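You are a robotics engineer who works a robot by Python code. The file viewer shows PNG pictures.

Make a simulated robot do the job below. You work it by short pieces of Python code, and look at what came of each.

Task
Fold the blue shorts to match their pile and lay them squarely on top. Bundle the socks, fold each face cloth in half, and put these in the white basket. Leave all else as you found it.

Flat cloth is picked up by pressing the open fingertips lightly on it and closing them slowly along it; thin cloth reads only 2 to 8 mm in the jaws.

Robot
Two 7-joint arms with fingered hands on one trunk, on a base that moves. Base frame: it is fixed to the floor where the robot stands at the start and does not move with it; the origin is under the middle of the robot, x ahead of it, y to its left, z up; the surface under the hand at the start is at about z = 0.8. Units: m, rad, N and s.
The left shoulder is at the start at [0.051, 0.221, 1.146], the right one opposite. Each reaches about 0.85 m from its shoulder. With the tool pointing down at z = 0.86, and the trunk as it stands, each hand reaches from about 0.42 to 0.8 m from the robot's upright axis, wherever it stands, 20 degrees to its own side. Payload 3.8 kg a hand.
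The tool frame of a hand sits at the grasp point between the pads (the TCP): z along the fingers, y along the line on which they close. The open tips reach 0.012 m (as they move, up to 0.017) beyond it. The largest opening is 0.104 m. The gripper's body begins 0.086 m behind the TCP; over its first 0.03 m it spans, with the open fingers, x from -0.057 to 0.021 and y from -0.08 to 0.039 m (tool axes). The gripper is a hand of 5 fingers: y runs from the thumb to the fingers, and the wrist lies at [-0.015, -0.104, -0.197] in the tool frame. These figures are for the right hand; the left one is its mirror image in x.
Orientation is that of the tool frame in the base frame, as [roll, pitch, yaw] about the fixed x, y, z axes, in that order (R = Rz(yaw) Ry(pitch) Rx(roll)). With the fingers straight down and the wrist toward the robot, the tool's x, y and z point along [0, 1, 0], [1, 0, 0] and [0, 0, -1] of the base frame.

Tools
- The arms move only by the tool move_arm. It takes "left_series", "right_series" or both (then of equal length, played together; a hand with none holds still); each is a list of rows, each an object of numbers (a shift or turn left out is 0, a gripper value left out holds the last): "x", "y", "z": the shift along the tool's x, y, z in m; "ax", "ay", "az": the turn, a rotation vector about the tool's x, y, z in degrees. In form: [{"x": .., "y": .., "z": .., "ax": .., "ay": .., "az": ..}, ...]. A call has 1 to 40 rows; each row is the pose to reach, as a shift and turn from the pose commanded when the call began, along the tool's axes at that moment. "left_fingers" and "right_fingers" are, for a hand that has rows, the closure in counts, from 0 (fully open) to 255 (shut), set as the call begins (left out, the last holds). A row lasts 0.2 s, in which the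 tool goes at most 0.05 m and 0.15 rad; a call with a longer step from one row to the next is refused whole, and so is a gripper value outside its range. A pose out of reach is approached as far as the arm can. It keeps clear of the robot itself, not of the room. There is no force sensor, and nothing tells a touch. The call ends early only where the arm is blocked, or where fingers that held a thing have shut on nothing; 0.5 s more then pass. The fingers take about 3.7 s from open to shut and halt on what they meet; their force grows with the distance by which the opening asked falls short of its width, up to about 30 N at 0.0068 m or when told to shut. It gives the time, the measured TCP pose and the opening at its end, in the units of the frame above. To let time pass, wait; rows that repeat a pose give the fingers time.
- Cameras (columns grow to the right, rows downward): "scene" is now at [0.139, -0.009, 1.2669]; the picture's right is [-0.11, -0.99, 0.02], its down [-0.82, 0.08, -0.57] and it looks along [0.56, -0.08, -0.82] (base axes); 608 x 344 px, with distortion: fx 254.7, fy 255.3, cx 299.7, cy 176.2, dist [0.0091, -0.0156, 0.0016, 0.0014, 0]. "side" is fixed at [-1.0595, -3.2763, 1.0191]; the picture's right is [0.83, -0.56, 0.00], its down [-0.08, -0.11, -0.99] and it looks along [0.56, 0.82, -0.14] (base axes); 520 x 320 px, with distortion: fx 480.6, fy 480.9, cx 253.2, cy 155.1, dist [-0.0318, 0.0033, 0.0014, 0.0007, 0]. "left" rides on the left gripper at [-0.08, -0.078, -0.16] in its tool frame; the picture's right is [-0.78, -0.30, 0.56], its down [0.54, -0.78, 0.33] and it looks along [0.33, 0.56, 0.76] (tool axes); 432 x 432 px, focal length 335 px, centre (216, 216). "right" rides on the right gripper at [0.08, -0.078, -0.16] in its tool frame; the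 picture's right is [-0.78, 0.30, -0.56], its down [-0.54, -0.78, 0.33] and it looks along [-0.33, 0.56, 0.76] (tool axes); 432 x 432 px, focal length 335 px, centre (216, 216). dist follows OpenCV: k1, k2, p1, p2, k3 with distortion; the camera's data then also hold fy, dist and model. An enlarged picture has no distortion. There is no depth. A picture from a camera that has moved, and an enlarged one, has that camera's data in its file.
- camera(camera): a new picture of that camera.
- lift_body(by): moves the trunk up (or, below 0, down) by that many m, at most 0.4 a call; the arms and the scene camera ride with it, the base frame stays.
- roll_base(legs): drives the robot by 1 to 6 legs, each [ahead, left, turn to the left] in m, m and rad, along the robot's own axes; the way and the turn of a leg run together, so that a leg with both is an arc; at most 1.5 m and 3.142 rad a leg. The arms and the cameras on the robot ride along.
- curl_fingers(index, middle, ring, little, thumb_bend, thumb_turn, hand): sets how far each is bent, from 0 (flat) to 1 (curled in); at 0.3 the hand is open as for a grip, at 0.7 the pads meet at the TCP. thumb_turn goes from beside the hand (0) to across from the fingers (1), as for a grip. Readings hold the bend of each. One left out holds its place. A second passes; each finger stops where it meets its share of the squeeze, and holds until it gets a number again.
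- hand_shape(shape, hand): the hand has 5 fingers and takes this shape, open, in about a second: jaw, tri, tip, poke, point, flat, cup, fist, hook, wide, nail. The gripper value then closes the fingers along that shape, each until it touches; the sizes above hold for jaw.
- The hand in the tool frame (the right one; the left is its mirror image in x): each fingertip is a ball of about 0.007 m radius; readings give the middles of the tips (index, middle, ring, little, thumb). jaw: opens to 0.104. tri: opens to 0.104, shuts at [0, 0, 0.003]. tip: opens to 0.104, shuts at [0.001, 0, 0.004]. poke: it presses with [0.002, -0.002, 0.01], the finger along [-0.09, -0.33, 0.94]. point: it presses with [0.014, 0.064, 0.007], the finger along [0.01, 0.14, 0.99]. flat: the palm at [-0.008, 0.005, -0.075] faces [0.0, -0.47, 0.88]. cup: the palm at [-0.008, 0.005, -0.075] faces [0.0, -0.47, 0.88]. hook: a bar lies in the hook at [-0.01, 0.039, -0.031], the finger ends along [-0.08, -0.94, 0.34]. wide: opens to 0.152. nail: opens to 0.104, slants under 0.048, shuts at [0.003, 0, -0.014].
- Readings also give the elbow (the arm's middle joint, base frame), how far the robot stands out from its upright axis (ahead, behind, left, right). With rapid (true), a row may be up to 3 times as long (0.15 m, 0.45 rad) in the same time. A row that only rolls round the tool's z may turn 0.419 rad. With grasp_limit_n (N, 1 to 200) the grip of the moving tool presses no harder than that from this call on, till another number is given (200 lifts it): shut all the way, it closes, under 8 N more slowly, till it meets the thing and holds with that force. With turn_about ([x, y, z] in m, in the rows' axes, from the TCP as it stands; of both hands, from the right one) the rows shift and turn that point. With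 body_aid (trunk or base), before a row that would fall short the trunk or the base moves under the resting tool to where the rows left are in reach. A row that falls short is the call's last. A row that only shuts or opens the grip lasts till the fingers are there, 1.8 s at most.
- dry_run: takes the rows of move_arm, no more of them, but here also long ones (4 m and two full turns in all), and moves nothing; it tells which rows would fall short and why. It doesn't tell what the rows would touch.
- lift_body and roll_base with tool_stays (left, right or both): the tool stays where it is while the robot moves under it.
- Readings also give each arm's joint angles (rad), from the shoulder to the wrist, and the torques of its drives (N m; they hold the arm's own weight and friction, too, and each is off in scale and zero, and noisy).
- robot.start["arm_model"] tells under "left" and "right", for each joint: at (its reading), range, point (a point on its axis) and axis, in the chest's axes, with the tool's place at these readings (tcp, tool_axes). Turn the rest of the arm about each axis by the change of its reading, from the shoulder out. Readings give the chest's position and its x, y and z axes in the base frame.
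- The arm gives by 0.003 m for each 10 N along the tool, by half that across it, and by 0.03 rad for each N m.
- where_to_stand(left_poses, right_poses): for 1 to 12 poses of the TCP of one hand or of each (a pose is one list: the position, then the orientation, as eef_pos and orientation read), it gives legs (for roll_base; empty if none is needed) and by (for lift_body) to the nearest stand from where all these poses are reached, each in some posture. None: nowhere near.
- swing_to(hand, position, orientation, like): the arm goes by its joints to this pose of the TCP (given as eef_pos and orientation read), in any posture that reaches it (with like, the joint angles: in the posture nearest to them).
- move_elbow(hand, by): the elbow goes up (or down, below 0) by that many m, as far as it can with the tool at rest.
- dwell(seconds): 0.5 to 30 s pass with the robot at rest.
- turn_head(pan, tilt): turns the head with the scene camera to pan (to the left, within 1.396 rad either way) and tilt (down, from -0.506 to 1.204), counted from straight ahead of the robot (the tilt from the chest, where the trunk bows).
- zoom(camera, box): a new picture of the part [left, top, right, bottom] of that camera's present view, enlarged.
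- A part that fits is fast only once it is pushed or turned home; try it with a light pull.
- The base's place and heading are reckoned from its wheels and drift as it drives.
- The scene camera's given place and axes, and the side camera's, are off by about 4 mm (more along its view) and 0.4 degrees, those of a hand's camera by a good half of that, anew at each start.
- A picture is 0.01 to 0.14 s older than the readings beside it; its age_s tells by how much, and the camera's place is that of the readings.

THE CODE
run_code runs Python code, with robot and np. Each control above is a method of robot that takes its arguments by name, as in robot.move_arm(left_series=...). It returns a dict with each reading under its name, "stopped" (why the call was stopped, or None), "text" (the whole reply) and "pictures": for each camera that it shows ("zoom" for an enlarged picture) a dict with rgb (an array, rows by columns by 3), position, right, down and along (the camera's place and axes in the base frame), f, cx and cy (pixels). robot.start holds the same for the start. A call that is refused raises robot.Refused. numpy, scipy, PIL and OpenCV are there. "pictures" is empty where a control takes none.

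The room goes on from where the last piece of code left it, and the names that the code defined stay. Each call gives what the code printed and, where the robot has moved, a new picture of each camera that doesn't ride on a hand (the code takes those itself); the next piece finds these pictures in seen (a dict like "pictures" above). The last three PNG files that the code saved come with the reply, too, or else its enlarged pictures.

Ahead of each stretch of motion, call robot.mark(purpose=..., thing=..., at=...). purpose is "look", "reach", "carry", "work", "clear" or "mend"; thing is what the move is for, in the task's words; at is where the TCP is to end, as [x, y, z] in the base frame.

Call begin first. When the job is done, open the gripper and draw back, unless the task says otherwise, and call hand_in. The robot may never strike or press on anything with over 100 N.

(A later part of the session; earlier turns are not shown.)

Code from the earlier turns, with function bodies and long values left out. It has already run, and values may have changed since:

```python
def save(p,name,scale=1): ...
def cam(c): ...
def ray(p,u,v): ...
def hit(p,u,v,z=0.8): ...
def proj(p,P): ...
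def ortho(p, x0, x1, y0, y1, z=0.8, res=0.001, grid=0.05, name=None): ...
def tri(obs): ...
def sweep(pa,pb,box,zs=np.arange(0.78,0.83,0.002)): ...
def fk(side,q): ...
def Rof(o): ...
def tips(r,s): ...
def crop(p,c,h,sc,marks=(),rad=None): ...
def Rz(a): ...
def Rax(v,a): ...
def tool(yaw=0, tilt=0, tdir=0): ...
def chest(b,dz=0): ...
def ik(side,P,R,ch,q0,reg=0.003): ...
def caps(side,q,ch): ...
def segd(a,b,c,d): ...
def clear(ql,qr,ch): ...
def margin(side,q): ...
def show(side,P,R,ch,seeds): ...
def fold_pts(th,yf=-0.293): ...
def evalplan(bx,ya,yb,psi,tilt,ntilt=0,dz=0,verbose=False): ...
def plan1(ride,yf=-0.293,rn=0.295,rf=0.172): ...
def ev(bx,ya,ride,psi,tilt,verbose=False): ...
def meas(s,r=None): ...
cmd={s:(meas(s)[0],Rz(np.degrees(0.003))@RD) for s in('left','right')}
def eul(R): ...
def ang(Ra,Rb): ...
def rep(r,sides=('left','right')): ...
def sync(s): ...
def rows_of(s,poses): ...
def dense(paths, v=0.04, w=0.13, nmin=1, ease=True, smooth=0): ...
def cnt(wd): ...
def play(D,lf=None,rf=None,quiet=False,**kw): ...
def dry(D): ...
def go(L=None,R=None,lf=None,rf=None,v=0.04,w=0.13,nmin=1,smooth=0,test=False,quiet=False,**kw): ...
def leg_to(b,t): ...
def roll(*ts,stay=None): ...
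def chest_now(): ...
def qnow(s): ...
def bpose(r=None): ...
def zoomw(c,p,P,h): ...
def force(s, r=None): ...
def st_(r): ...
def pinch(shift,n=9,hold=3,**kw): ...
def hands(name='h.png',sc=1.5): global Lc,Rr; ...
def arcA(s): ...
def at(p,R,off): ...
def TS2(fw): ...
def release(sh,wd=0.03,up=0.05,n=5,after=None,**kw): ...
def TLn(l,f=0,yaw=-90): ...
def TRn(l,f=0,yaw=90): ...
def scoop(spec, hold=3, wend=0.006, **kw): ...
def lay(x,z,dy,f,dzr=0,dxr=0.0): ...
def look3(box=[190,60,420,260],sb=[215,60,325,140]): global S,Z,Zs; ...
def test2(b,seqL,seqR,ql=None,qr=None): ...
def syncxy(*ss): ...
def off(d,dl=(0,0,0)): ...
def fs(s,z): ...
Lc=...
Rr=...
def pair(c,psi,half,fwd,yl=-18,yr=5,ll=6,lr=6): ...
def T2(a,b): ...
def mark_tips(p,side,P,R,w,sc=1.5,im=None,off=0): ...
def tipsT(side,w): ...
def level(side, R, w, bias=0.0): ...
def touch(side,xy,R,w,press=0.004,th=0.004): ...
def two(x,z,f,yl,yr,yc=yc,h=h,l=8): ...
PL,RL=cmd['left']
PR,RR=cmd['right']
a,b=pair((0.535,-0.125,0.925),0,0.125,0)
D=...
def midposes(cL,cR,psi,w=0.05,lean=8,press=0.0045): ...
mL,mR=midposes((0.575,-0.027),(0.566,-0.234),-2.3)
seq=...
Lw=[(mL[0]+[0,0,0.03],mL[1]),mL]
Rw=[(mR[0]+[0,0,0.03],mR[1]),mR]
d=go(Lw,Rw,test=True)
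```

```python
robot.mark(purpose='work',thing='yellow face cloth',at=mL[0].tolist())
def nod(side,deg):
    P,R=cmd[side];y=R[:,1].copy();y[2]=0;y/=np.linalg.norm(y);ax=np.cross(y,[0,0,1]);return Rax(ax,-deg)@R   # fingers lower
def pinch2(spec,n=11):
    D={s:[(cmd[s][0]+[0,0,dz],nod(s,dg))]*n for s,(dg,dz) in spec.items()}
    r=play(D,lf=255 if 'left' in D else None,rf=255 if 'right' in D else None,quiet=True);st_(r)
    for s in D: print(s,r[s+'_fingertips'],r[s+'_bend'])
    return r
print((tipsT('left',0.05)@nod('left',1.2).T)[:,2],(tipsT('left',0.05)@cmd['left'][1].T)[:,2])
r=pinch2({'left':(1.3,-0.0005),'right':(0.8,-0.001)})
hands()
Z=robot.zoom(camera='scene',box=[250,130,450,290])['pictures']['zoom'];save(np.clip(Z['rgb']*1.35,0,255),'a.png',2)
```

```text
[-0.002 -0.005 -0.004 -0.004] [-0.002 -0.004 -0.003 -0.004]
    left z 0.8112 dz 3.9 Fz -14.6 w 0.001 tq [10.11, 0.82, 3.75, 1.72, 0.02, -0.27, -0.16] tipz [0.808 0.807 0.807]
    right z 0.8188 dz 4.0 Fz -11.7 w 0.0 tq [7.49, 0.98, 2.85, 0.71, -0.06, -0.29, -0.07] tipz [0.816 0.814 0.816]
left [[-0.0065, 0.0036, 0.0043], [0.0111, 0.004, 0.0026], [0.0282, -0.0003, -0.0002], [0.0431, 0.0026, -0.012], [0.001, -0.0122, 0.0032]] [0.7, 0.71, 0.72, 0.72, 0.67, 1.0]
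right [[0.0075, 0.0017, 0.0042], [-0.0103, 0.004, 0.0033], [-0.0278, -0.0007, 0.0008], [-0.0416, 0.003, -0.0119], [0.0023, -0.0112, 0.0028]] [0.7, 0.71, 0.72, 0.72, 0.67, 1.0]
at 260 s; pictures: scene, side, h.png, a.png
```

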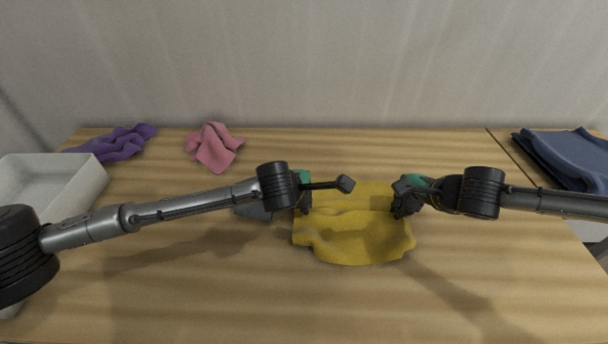

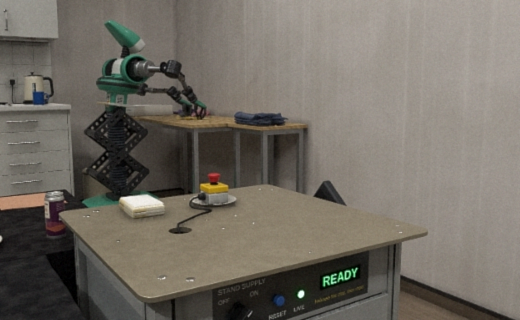

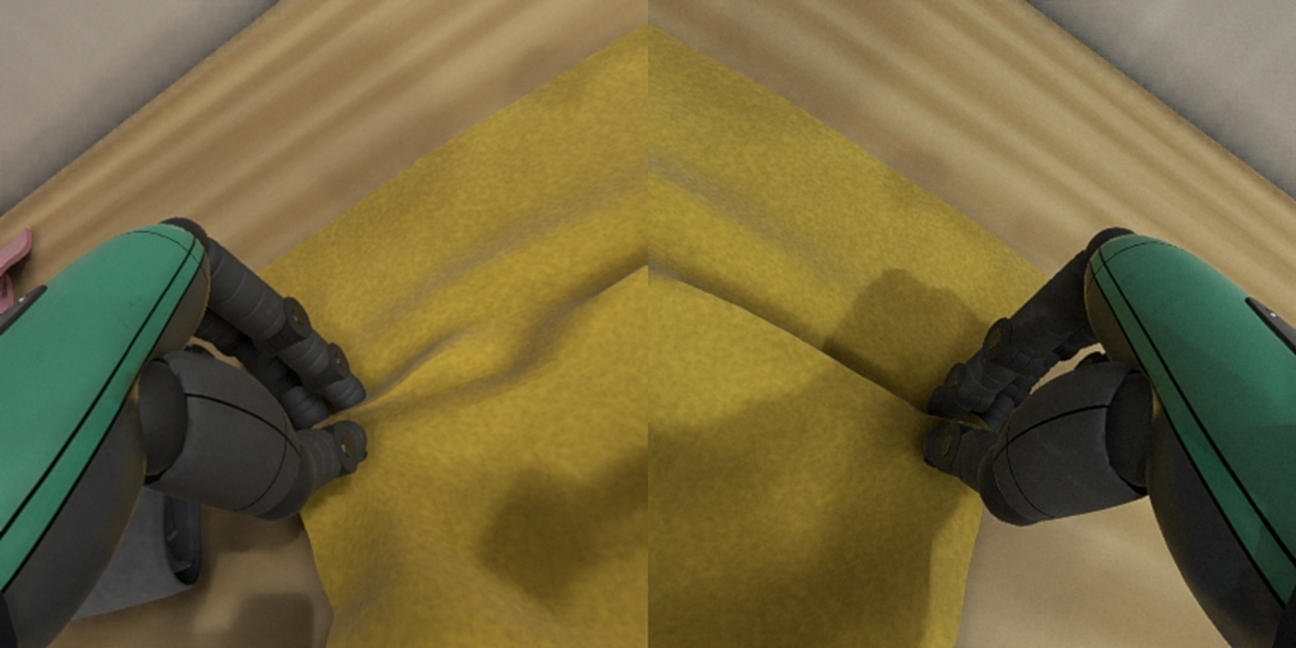

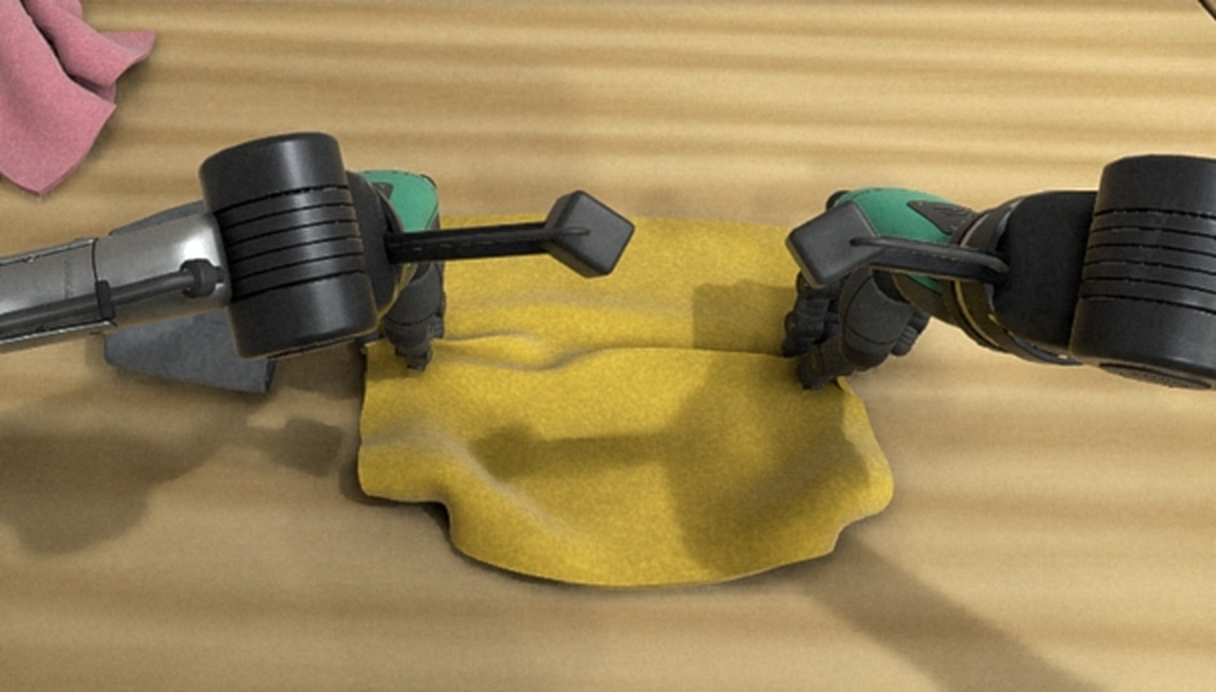

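```python
a,b=pair((0.565,-0.125,1.02),-1,0.1035,10,0,0,8,8);b=(b[0]+[0,0,0.006],b[1])
robot.mark(purpose='work',thing='yellow face cloth',at=a[0].tolist())
Lw=[(cmd['left'][0]+[0,0,0.04],cmd['left'][1]),a];Rw=[(cmd['right'][0]+[0,0,0.04],cmd['right'][1]),b]
r=go(Lw,Rw,v=0.025,smooth=1)
for s in cmd: print(s,r[s+'_fingertips'])
hands()
Z=robot.zoom(camera='scene',box=[230,60,490,260])['pictures']['zoom'];save(np.clip(Z['rgb']*1.35,0,255),'a.png',2)
Zs=robot.zoom(camera='side',box=[160,60,250,130])['pictures']['zoom'];save(np.clip(Zs['rgb']*1.4,0,255),'s.png',2)
```

```text
t 262.5 stopped None base [ 0.059 -0.018 -0.   ] chest z 1.1515
  L [ 0.567 -0.023  1.02 ] err mm [ 0.6 -1.3  0.5] rot 0.004 w 0.0 q [ 1.51  0.55 -1.23  2.06  0.73 -1.57  1.36] elb [0.37  0.333 1.102]
  R [ 0.563 -0.23   1.026] err mm [ 0.2 -1.2  0. ] rot 0.004 w 0.0 q [ 2.14  1.31 -1.85  2.25  1.09 -1.06  1.15] elb [ 0.206 -0.514  1.181]
left [[-0.0065, 0.0045, 0.0046], [0.0132, 0.004, 0.0038], [0.0282, -0.0003, -0.0002], [0.0431, 0.0026, -0.012], [0.0011, -0.0103, 0.0033]]
right [[0.0066, 0.0033, 0.0038], [-0.0116, 0.0051, 0.0028], [-0.0269, 0.0004, 0.0015], [-0.0416, 0.003, -0.0119], [0.0011, -0.0109, 0.0023]]
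at 263 s; pictures: scene, side, h.png, a.png, s.png
```

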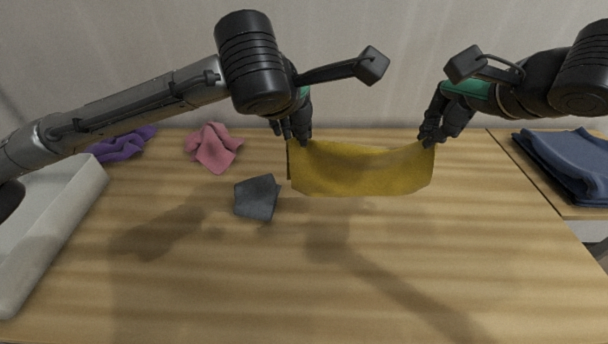

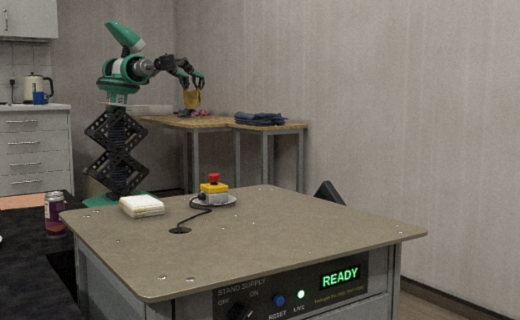

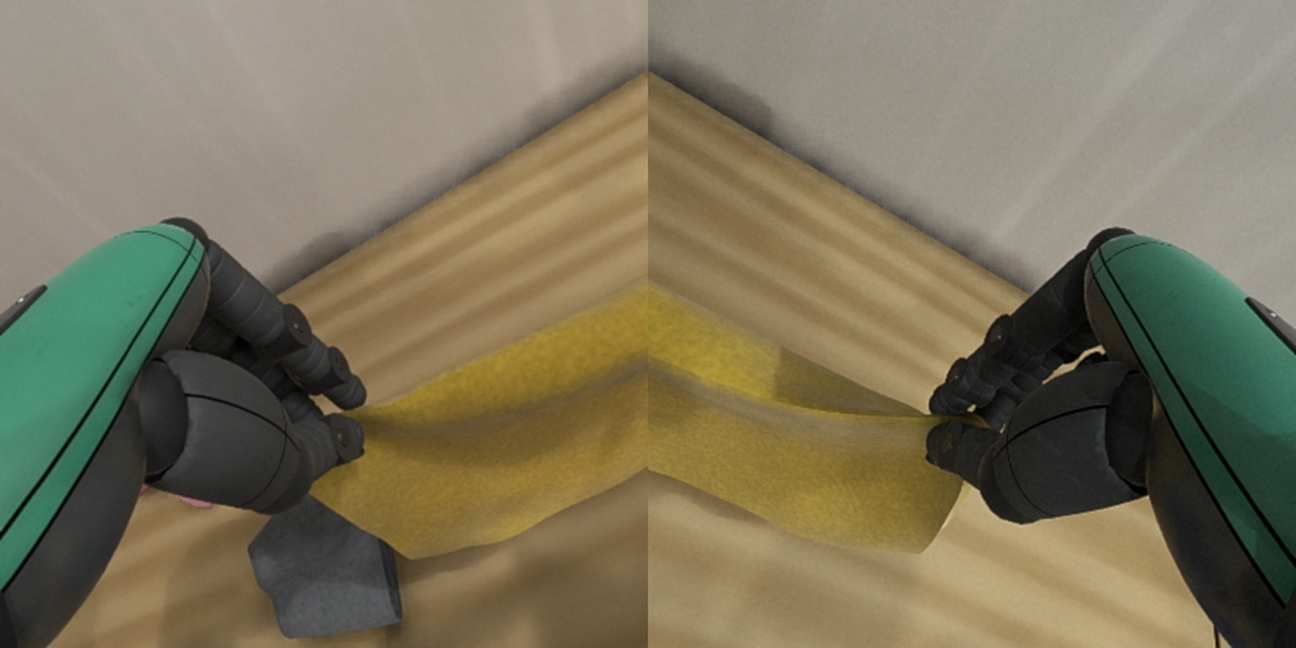

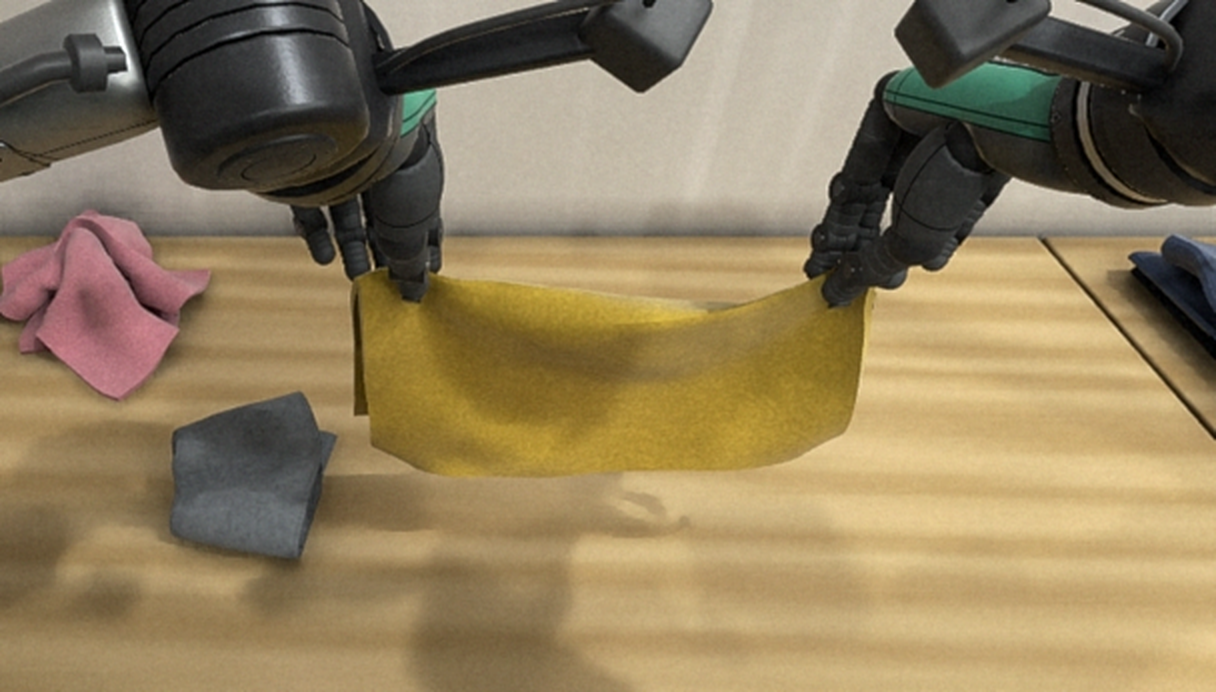

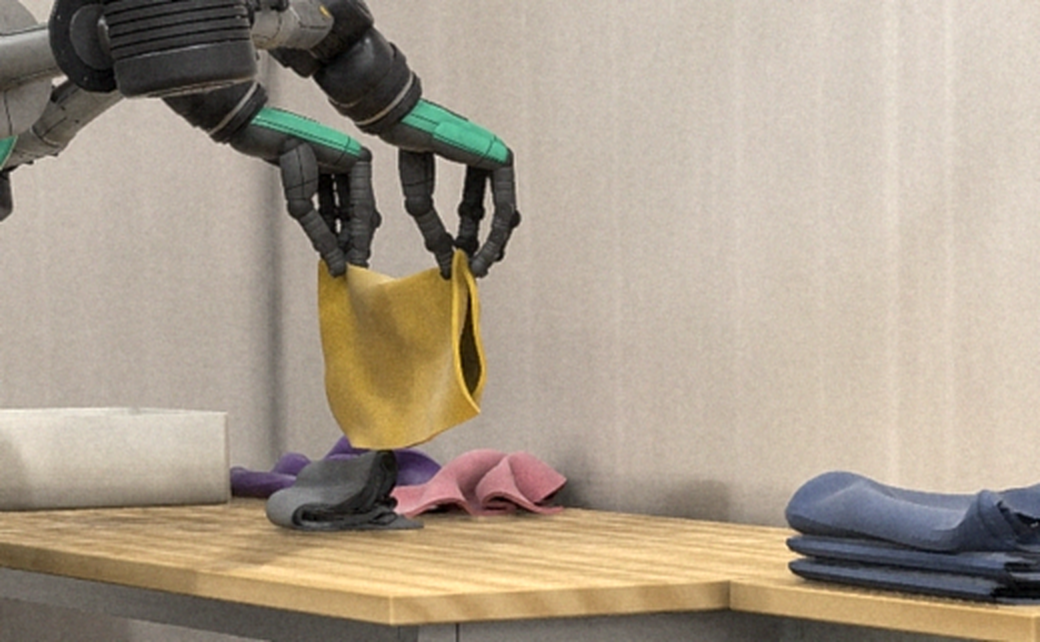

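```python
for a_,b_ in [((372,442),(308,492)),((430,472),(410,558))]:
    print(tri([(Z,a_[0]/2,a_[1]/2),(Lc,b_[0]/1.5,b_[1]/1.5)]))
for a_,b_ in [((848,428),(921,552))]:
    print(tri([(Z,a_[0]/2,a_[1]/2),(Rr,(b_[0]-648)/1.5,b_[1]/1.5)]))
print(tri([(Z,848/2,428/2),(Zs,478/2,412/2)]),tri([(Z,835/2,305/2),(Zs,447/2,277/2)]))
Z1=robot.zoom(camera='scene',box=[270,125,370,215])['pictures']['zoom'];Z2=robot.zoom(camera='scene',box=[350,125,450,215])['pictures']['zoom']
save(np.clip(np.hstack([Z1['rgb'],Z2['rgb']])*1.5,0,255),'a.png',1.3)
Zl=robot.zoom(camera='left',box=[150,230,330,410])['pictures']['zoom'];Zr=robot.zoom(camera='right',box=[100,230,280,410])['pictures']['zoom']
save(np.clip(np.hstack([Zl['rgb'],Zr['rgb']])*1.5,0,255),'b.png',1.5)
```

```text
(array([0.568, 0.015, 0.923]), [np.float64(0.03085868826760315), np.float64(0.030858688267603185)])
(array([ 0.532, -0.02 ,  0.916]), [np.float64(0.01807718436130742), np.float64(0.01807718436130738)])
(array([ 0.548, -0.269,  0.918]), [np.float64(0.0010337243319528638), np.float64(0.001033724331952887)])
(array([ 0.547, -0.27 ,  0.913]), [np.float64(0.004460689862699272), np.float64(0.004460689862699497)]) (array([ 0.541, -0.227,  1.012]), [np.float64(8.918948256025962e-05), np.float64(8.918948256005488e-05)])
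at 264 s; pictures: a.png, b.png
```

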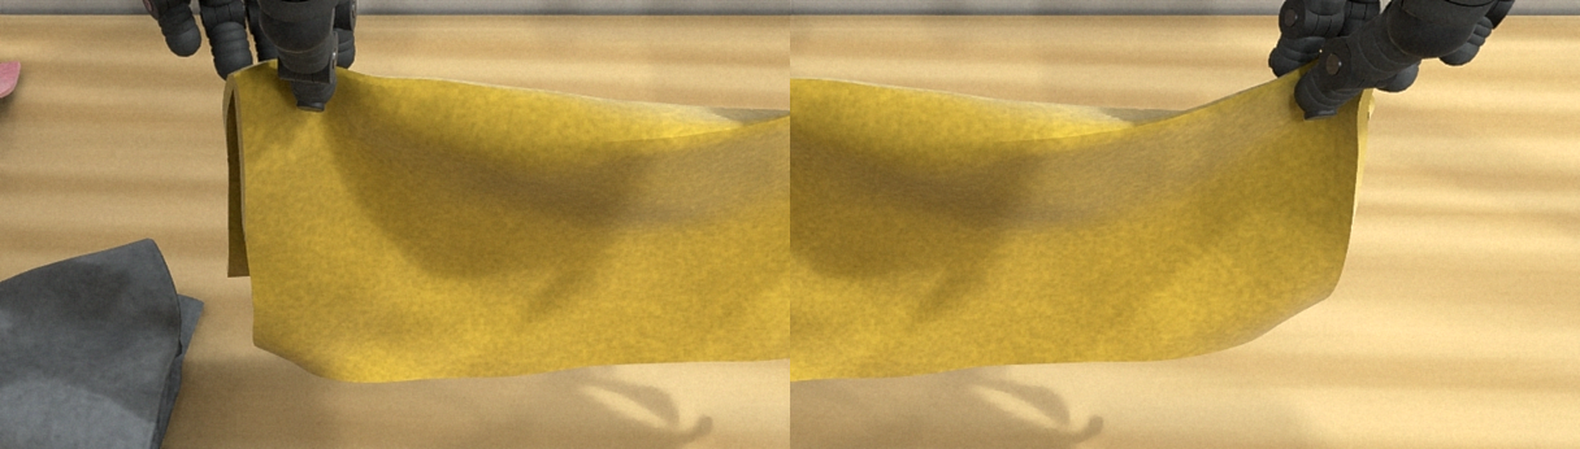

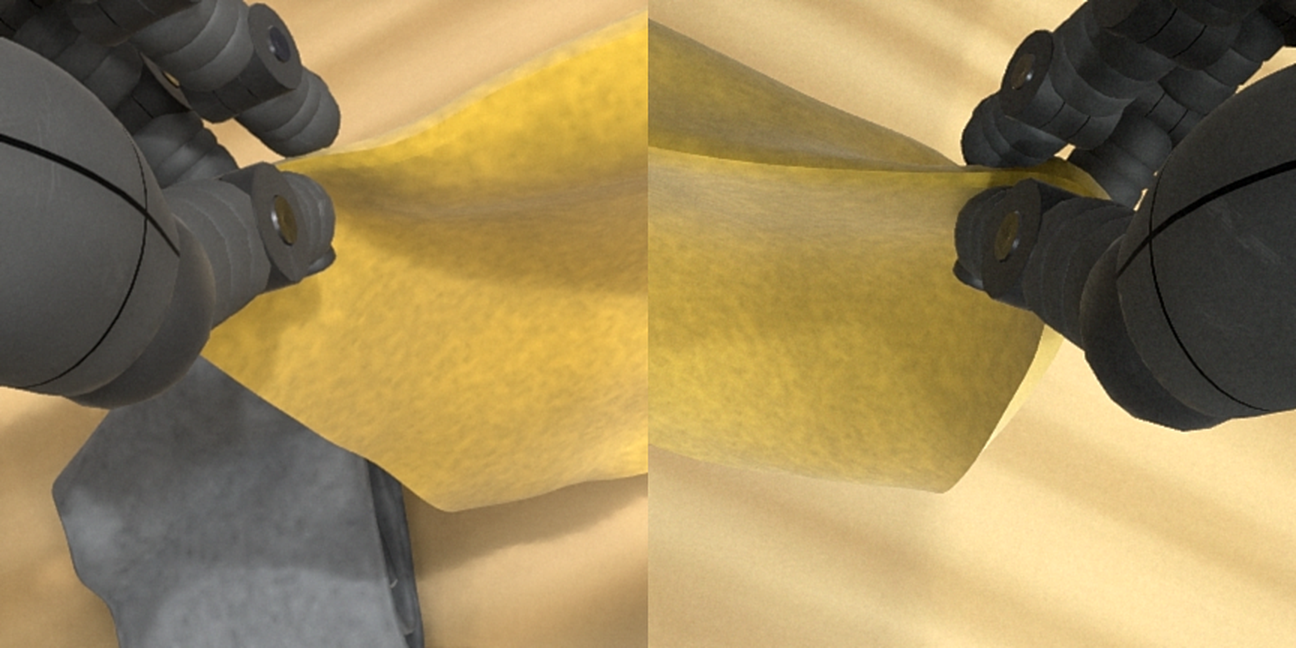

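```python
def P2(c,psi,half,fwd,yl=0,yr=0,l=8):
    a,b=pair(c,psi,half,fwd,yl,yr,l,l);return a,(b[0]+[0,0,0.006],b[1])
robot.mark(purpose='carry',thing='yellow face cloth',at=[0.41,0.66,0.93])
a,b=P2((0.60,-0.07,1.045),8,0.106,18,-3,0)
r=go([a],[b],v=0.025)
r=roll((0.085,0.06,57))
print(r['text'][:300])
hands();S=cam('scene');save(S,'s.png',2)
```

```text
t 265.7 stopped None base [ 0.059 -0.018 -0.   ] chest z 1.1515
  L [0.586 0.034 1.045] err mm [ 0.4 -1.1 -0.4] rot 0.003 w 0.0 q [ 1.51  0.69 -1.21  2.15  0.61 -1.59  1.39] elb [0.35  0.368 1.107]
  R [ 0.615 -0.176  1.051] err mm [ 0.4 -0.9 -0.2] rot 0.003 w 0.0 q [ 2.09  1.14 -1.81  2.11  1.02 -0.88  1.11] elb [ 0.251 -0.492  1.194]
t 268.8 stopped None base [0.083 0.06  1.009] chest z 1.1515
  L [0.32  0.532 1.045] err mm [ 1.3 -0.5 -0.4] rot 0.004 w 0.0 q [ 1.51  0.69 -1.21  2.15  0.61 -1.59  1.39] elb [-0.088  0.511  1.107]
  R [0.513 0.446 1.051] err mm [ 0.9 -0.4 -0.4] rot 0.004 w 0.0 q [ 2.09  1.14 -1.81  2.11  1.02 -0.88  1.12] elb [ 0.586 -0.031  1.194]
time_s: 268.8
left_eef_pos: [0.3203, 0.5323, 1.0446]
left_orientation: [2.822, 0.118, 2.626]
left_gripper_width: 0.0
left_shape: jaw
left_bend: [0.68, 0.71, 0.72, 0.72, 0.68, 1.0]
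left_fingertips: [[-0.0065, 0.0045, 0.0046], [0.0142, 0.0025, 0.0035], [0.0282, -0.0003, -0.0002], [0.0431, 0.0026, -0.0
at 269 s; pictures: scene, side, h.png, s.png
```

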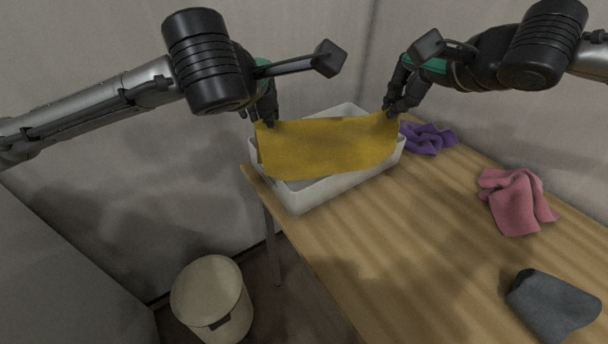

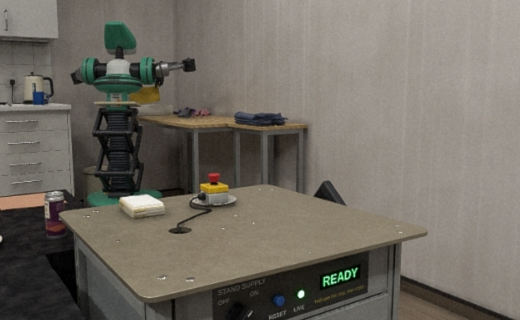

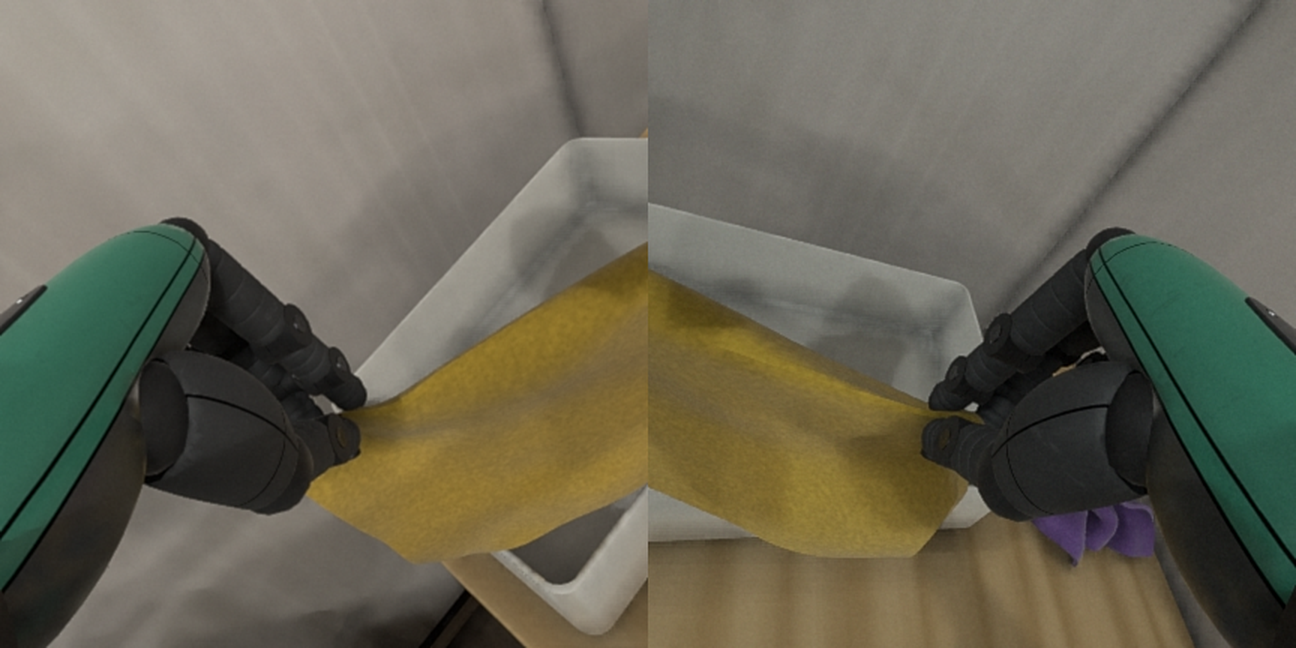

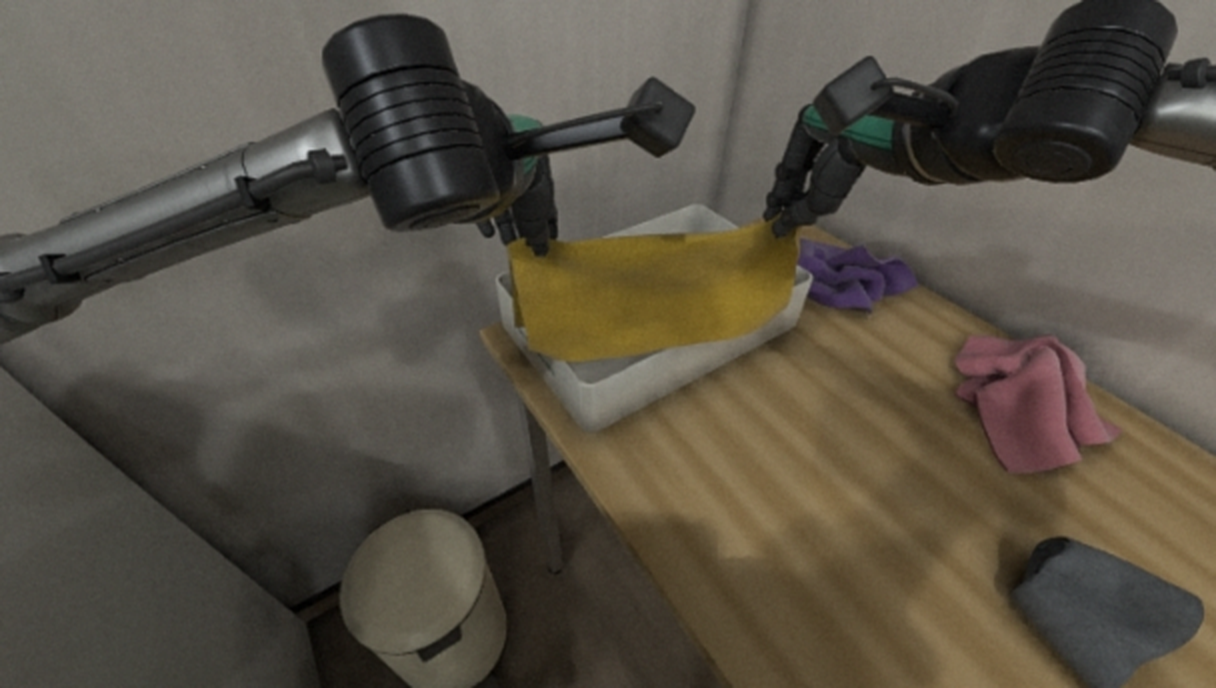

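```python
B=(0.28,0.74,0.42,0.78)
Zb=robot.zoom(camera='scene',box=[230,85,430,225])['pictures']['zoom']
o=np.hstack([ortho(Zb,*B,0.885,0.0009),ortho(Lc,*B,0.882,0.0009),ortho(Rr,*B,0.89,0.0009)]);save(np.clip(o*1.3,0,255),'b.png',1.2)
print('far right rim corner',T2((577,138),(962,283)))
print('far right floor corner',T2((590,205),(935,328)))
Zu=robot.zoom(camera='scene',box=[385,100,485,170])['pictures']['zoom'];save(np.clip(Zu['rgb']*1.8,0,255),'a.png',2)
Zp2=robot.zoom(camera='scene',box=[465,155,570,245])['pictures']['zoom'];save(np.clip(Zp2['rgb']*1.5,0,255),'c.png',2)
```

```text
far right rim corner (array([0.646, 0.685, 0.913]), 0.0056)
far right floor corner (array([0.679, 0.721, 0.804]), 0.0088)
at 269 s; pictures: b.png, a.png, c.png
```

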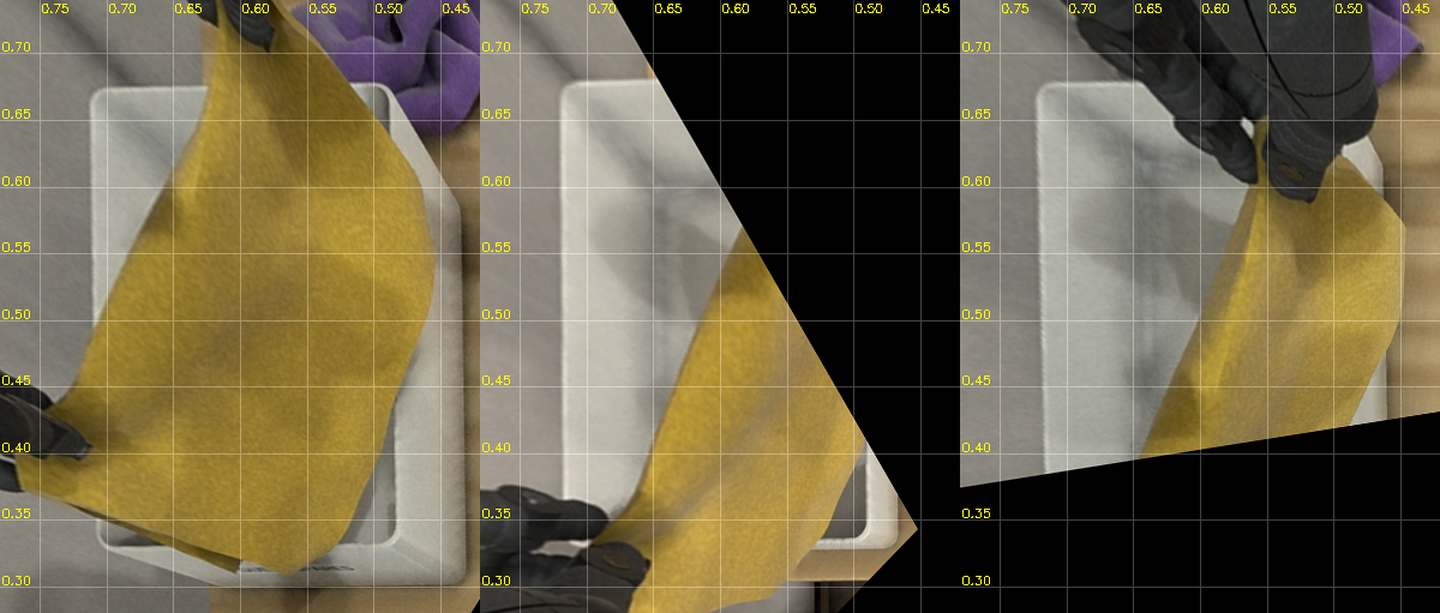

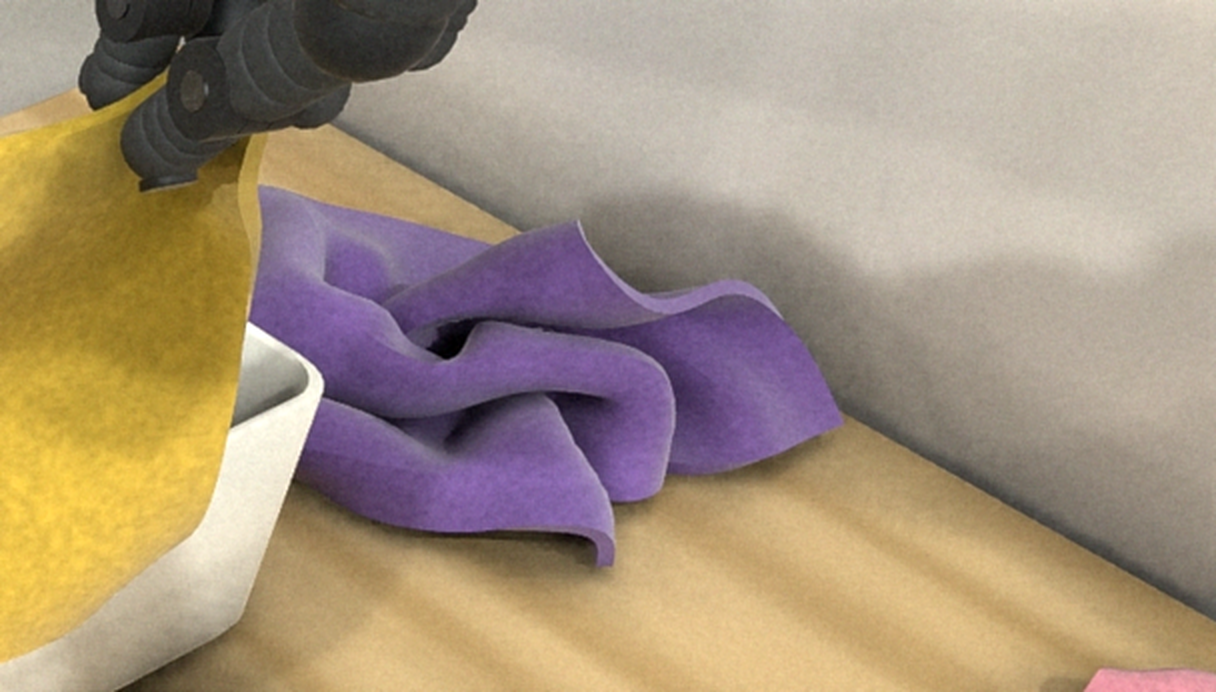

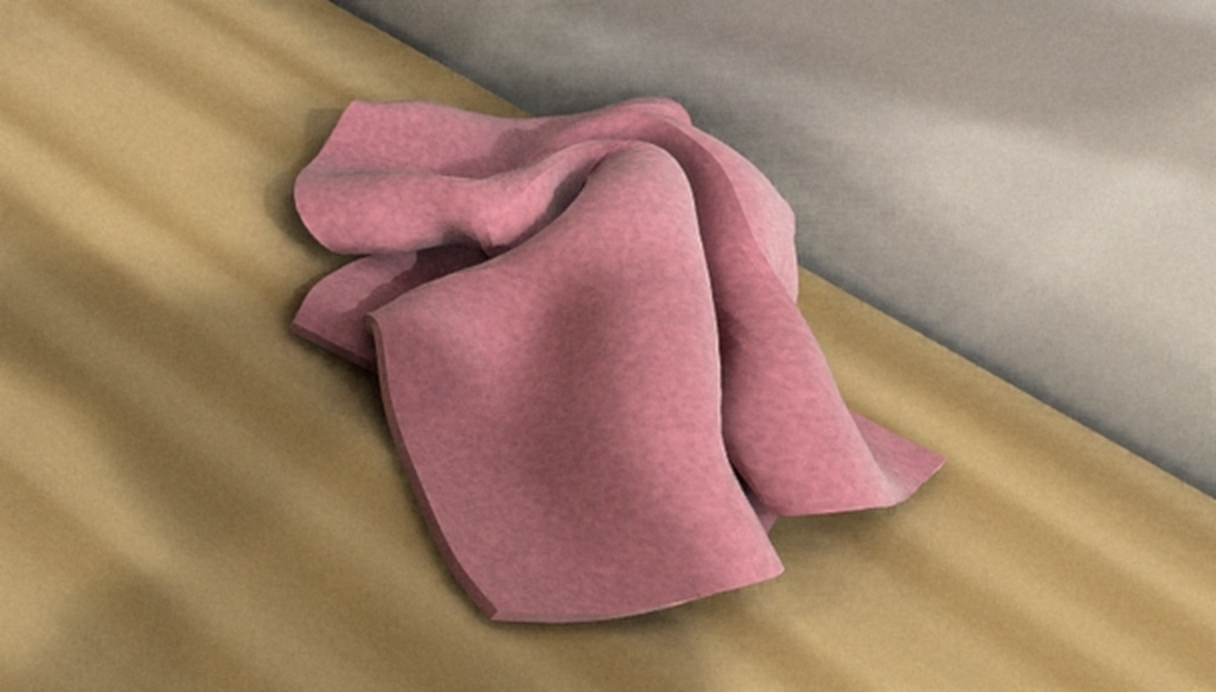

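```python
xb=0.503
seq=[P2((0.485,0.62,1.04),83,0.106,30,-4,0),P2((xb,0.672,1.0),87,0.106,35,-4,0),P2((xb,0.68,0.95),87,0.106,36,-4,0),P2((xb,0.662,0.917),87,0.105,32,-5,2,7),P2((xb,0.612,0.882),88,0.103,20,-8,6,6),P2((xb,0.558,0.852),88,0.102,8,-11,9,4)]
Lw=[s[0] for s in seq];Rw=[s[1] for s in seq]
test2((0.083,0.06,57.8),Lw,Rw)
d=go(Lw,Rw,test=True,smooth=1)
if 'every row is in reach' in d['text']:
    robot.mark(purpose='carry',thing='yellow face cloth',at=Lw[-1][0].tolist())
    D=dense({'left':Lw[:3],'right':Rw[:3]},v=0.03,smooth=1)
    r=play(D)
    hands();Zb=robot.zoom(camera='scene',box=[230,85,430,225])['pictures']['zoom'];save(np.clip(Zb['rgb']*1.4,0,255),'a.png',2)
```

```text
(0.083, 0.06, 57.8) L [ 1.21  0.3  -0.96  1.72 -0.06 -1.62  1.19] 0.0 R [ 1.19  0.5  -0.58  1.28  1.08 -0.87 -0.09] 0.0 [0.048 0.191]
   (0.083, 0.06, 57.8) L [ 1.19  0.25 -1.04  1.5  -0.2  -1.48  1.3 ] 0.0 R [ 1.28  0.29 -0.55  0.8   1.34 -0.71 -0.61] 0.0 [0.048 0.187]
   (0.083, 0.06, 57.8) L [ 1.13  0.26 -1.09  1.44 -0.28 -1.4   1.39] 0.0 R [ 1.25  0.23 -0.5   0.67  1.44 -0.65 -0.82] 0.0 [0.048 0.182]
   (0.083, 0.06, 57.8) L [ 1.09  0.24 -1.1   1.44 -0.25 -1.42  1.39] 0.0 R [ 1.19  0.27 -0.54  0.74  1.4  -0.67 -0.79] 0.0 [0.044 0.177]
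   (0.083, 0.06, 57.8) L [ 1.04  0.21 -1.06  1.49 -0.11 -1.51  1.33] 0.0 R [ 1.16  0.38 -0.63  0.87  1.32 -0.84 -0.65] 0.0 [0.045 0.169]
   (0.083, 0.06, 57.8) L [ 0.99  0.16 -1.02  1.52  0.04 -1.59  1.27] 0.0 R [ 1.12  0.48 -0.71  1.    1.25 -1.   -0.53] 0.0 [0.04 0.16]
13 rows: every row is in reach
left fingertips at the last pose, as now bent (base frame): [[0.41, 0.565, 0.848], [0.389, 0.567, 0.848], [0.374, 0.567, 0.85], [0.359, 0.571, 0.862], [0.398, 0.552, 0.847]]
right fingertips at the last pose, as now bent (base frame): [[0.596, 0.559, 0.854], [0.615, 0.559, 0.856], [0.631, 0.559, 0.855], [0.646, 0.561, 0.868], [0.601, 0.544, 0.853]]
t 272.8 stopped None base [0.083 0.06  1.008] chest z 1.1524
  L [0.398 0.686 0.949] err mm [ 0.6  0.3 -0.8] rot 0.004 w 0.0 q [ 1.43  0.35 -1.49  1.44  0.02 -1.43  1.66] elb [0.009 0.491 1.07 ]
  R [0.608 0.676 0.957] err mm [-1.   1.1  0.5] rot 0.006 w 0.0 q [ 1.42  0.37 -1.16  0.67  2.12 -0.45 -0.89] elb [0.511 0.173 1.076]
at 273 s; pictures: scene, side, h.png, a.png
```

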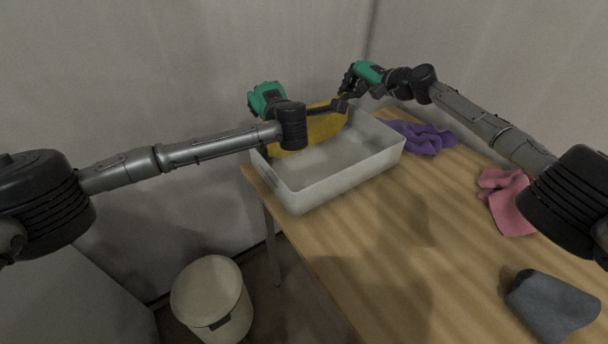

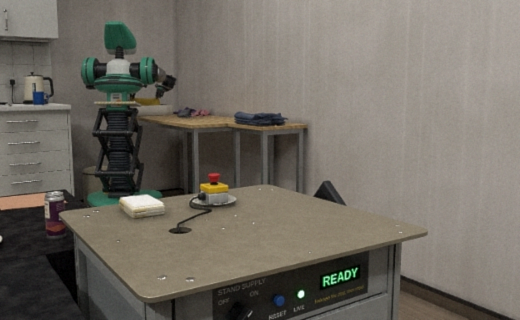

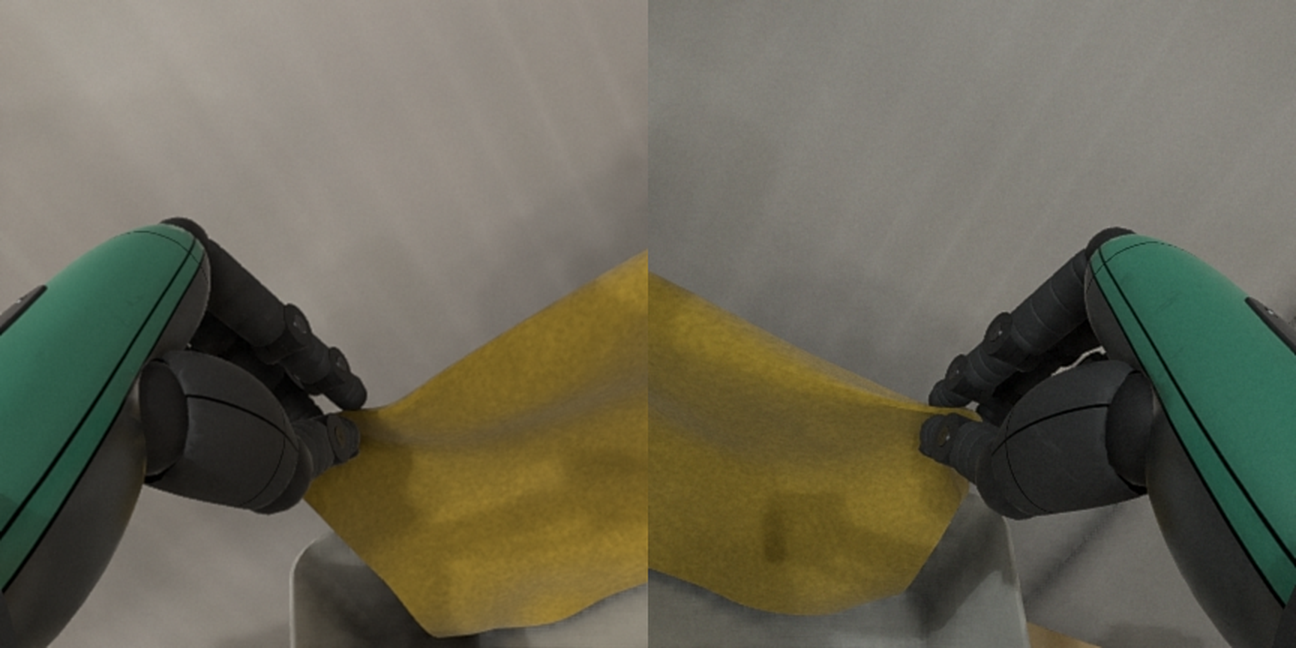

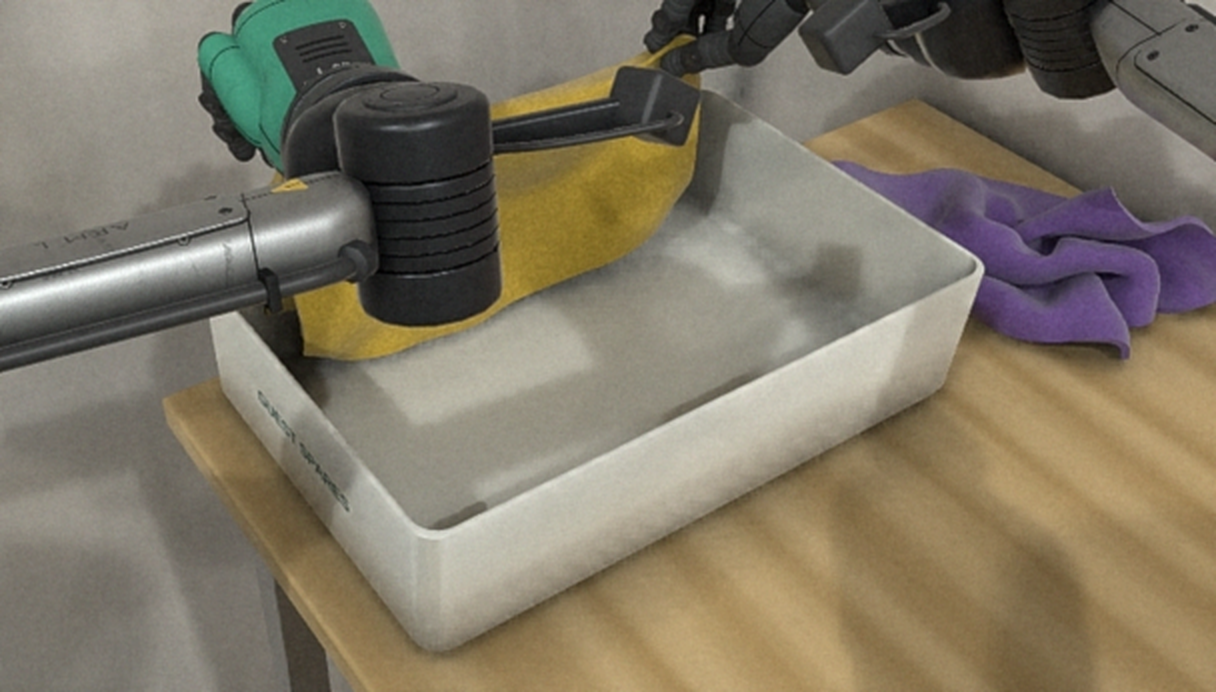

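```python
seq2=[P2((xb,0.655,0.921),87,0.105,31,-5,2,7),P2((xb,0.607,0.884),88,0.103,20,-8,6,6),P2((xb,0.556,0.852),88,0.102,8,-11,9,4)]
Lw=[s[0] for s in seq2];Rw=[s[1] for s in seq2]
r=go(Lw,Rw,v=0.02,w=0.08,smooth=1);st_(r)
hands();Zb=robot.zoom(camera='scene',box=[230,85,430,225])['pictures']['zoom'];save(np.clip(Zb['rgb']*1.4,0,255),'a.png',2)
```

```text
t 279.7 stopped None base [0.083 0.06  1.008] chest z 1.1515
  L [0.401 0.559 0.851] err mm [-0.2 -1.  -0.8] rot 0.007 w 0.0 q [ 1.31  0.28 -1.42  1.53  0.39 -1.52  1.57] elb [0.02  0.475 1.037]
  R [0.605 0.553 0.859] err mm [-0.3  0.9  0.6] rot 0.006 w 0.0 q [ 1.51  0.64 -1.56  1.01  1.91 -0.68 -0.52] elb [0.556 0.113 1.097]
    left z 0.8512 dz -0.8 Fz -26.1 w 0.0 tq [16.26, -1.2, 7.39, 2.74, -0.87, 0.08, -0.04] tipz [0.848 0.848 0.847]
    right z 0.8586 dz 0.6 Fz -22.4 w 0.0 tq [17.73, 1.19, 5.08, 0.55, 0.32, 0.34, 0.06] tipz [0.855 0.856 0.854]
at 280 s; pictures: scene, side, h.png, a.png
```

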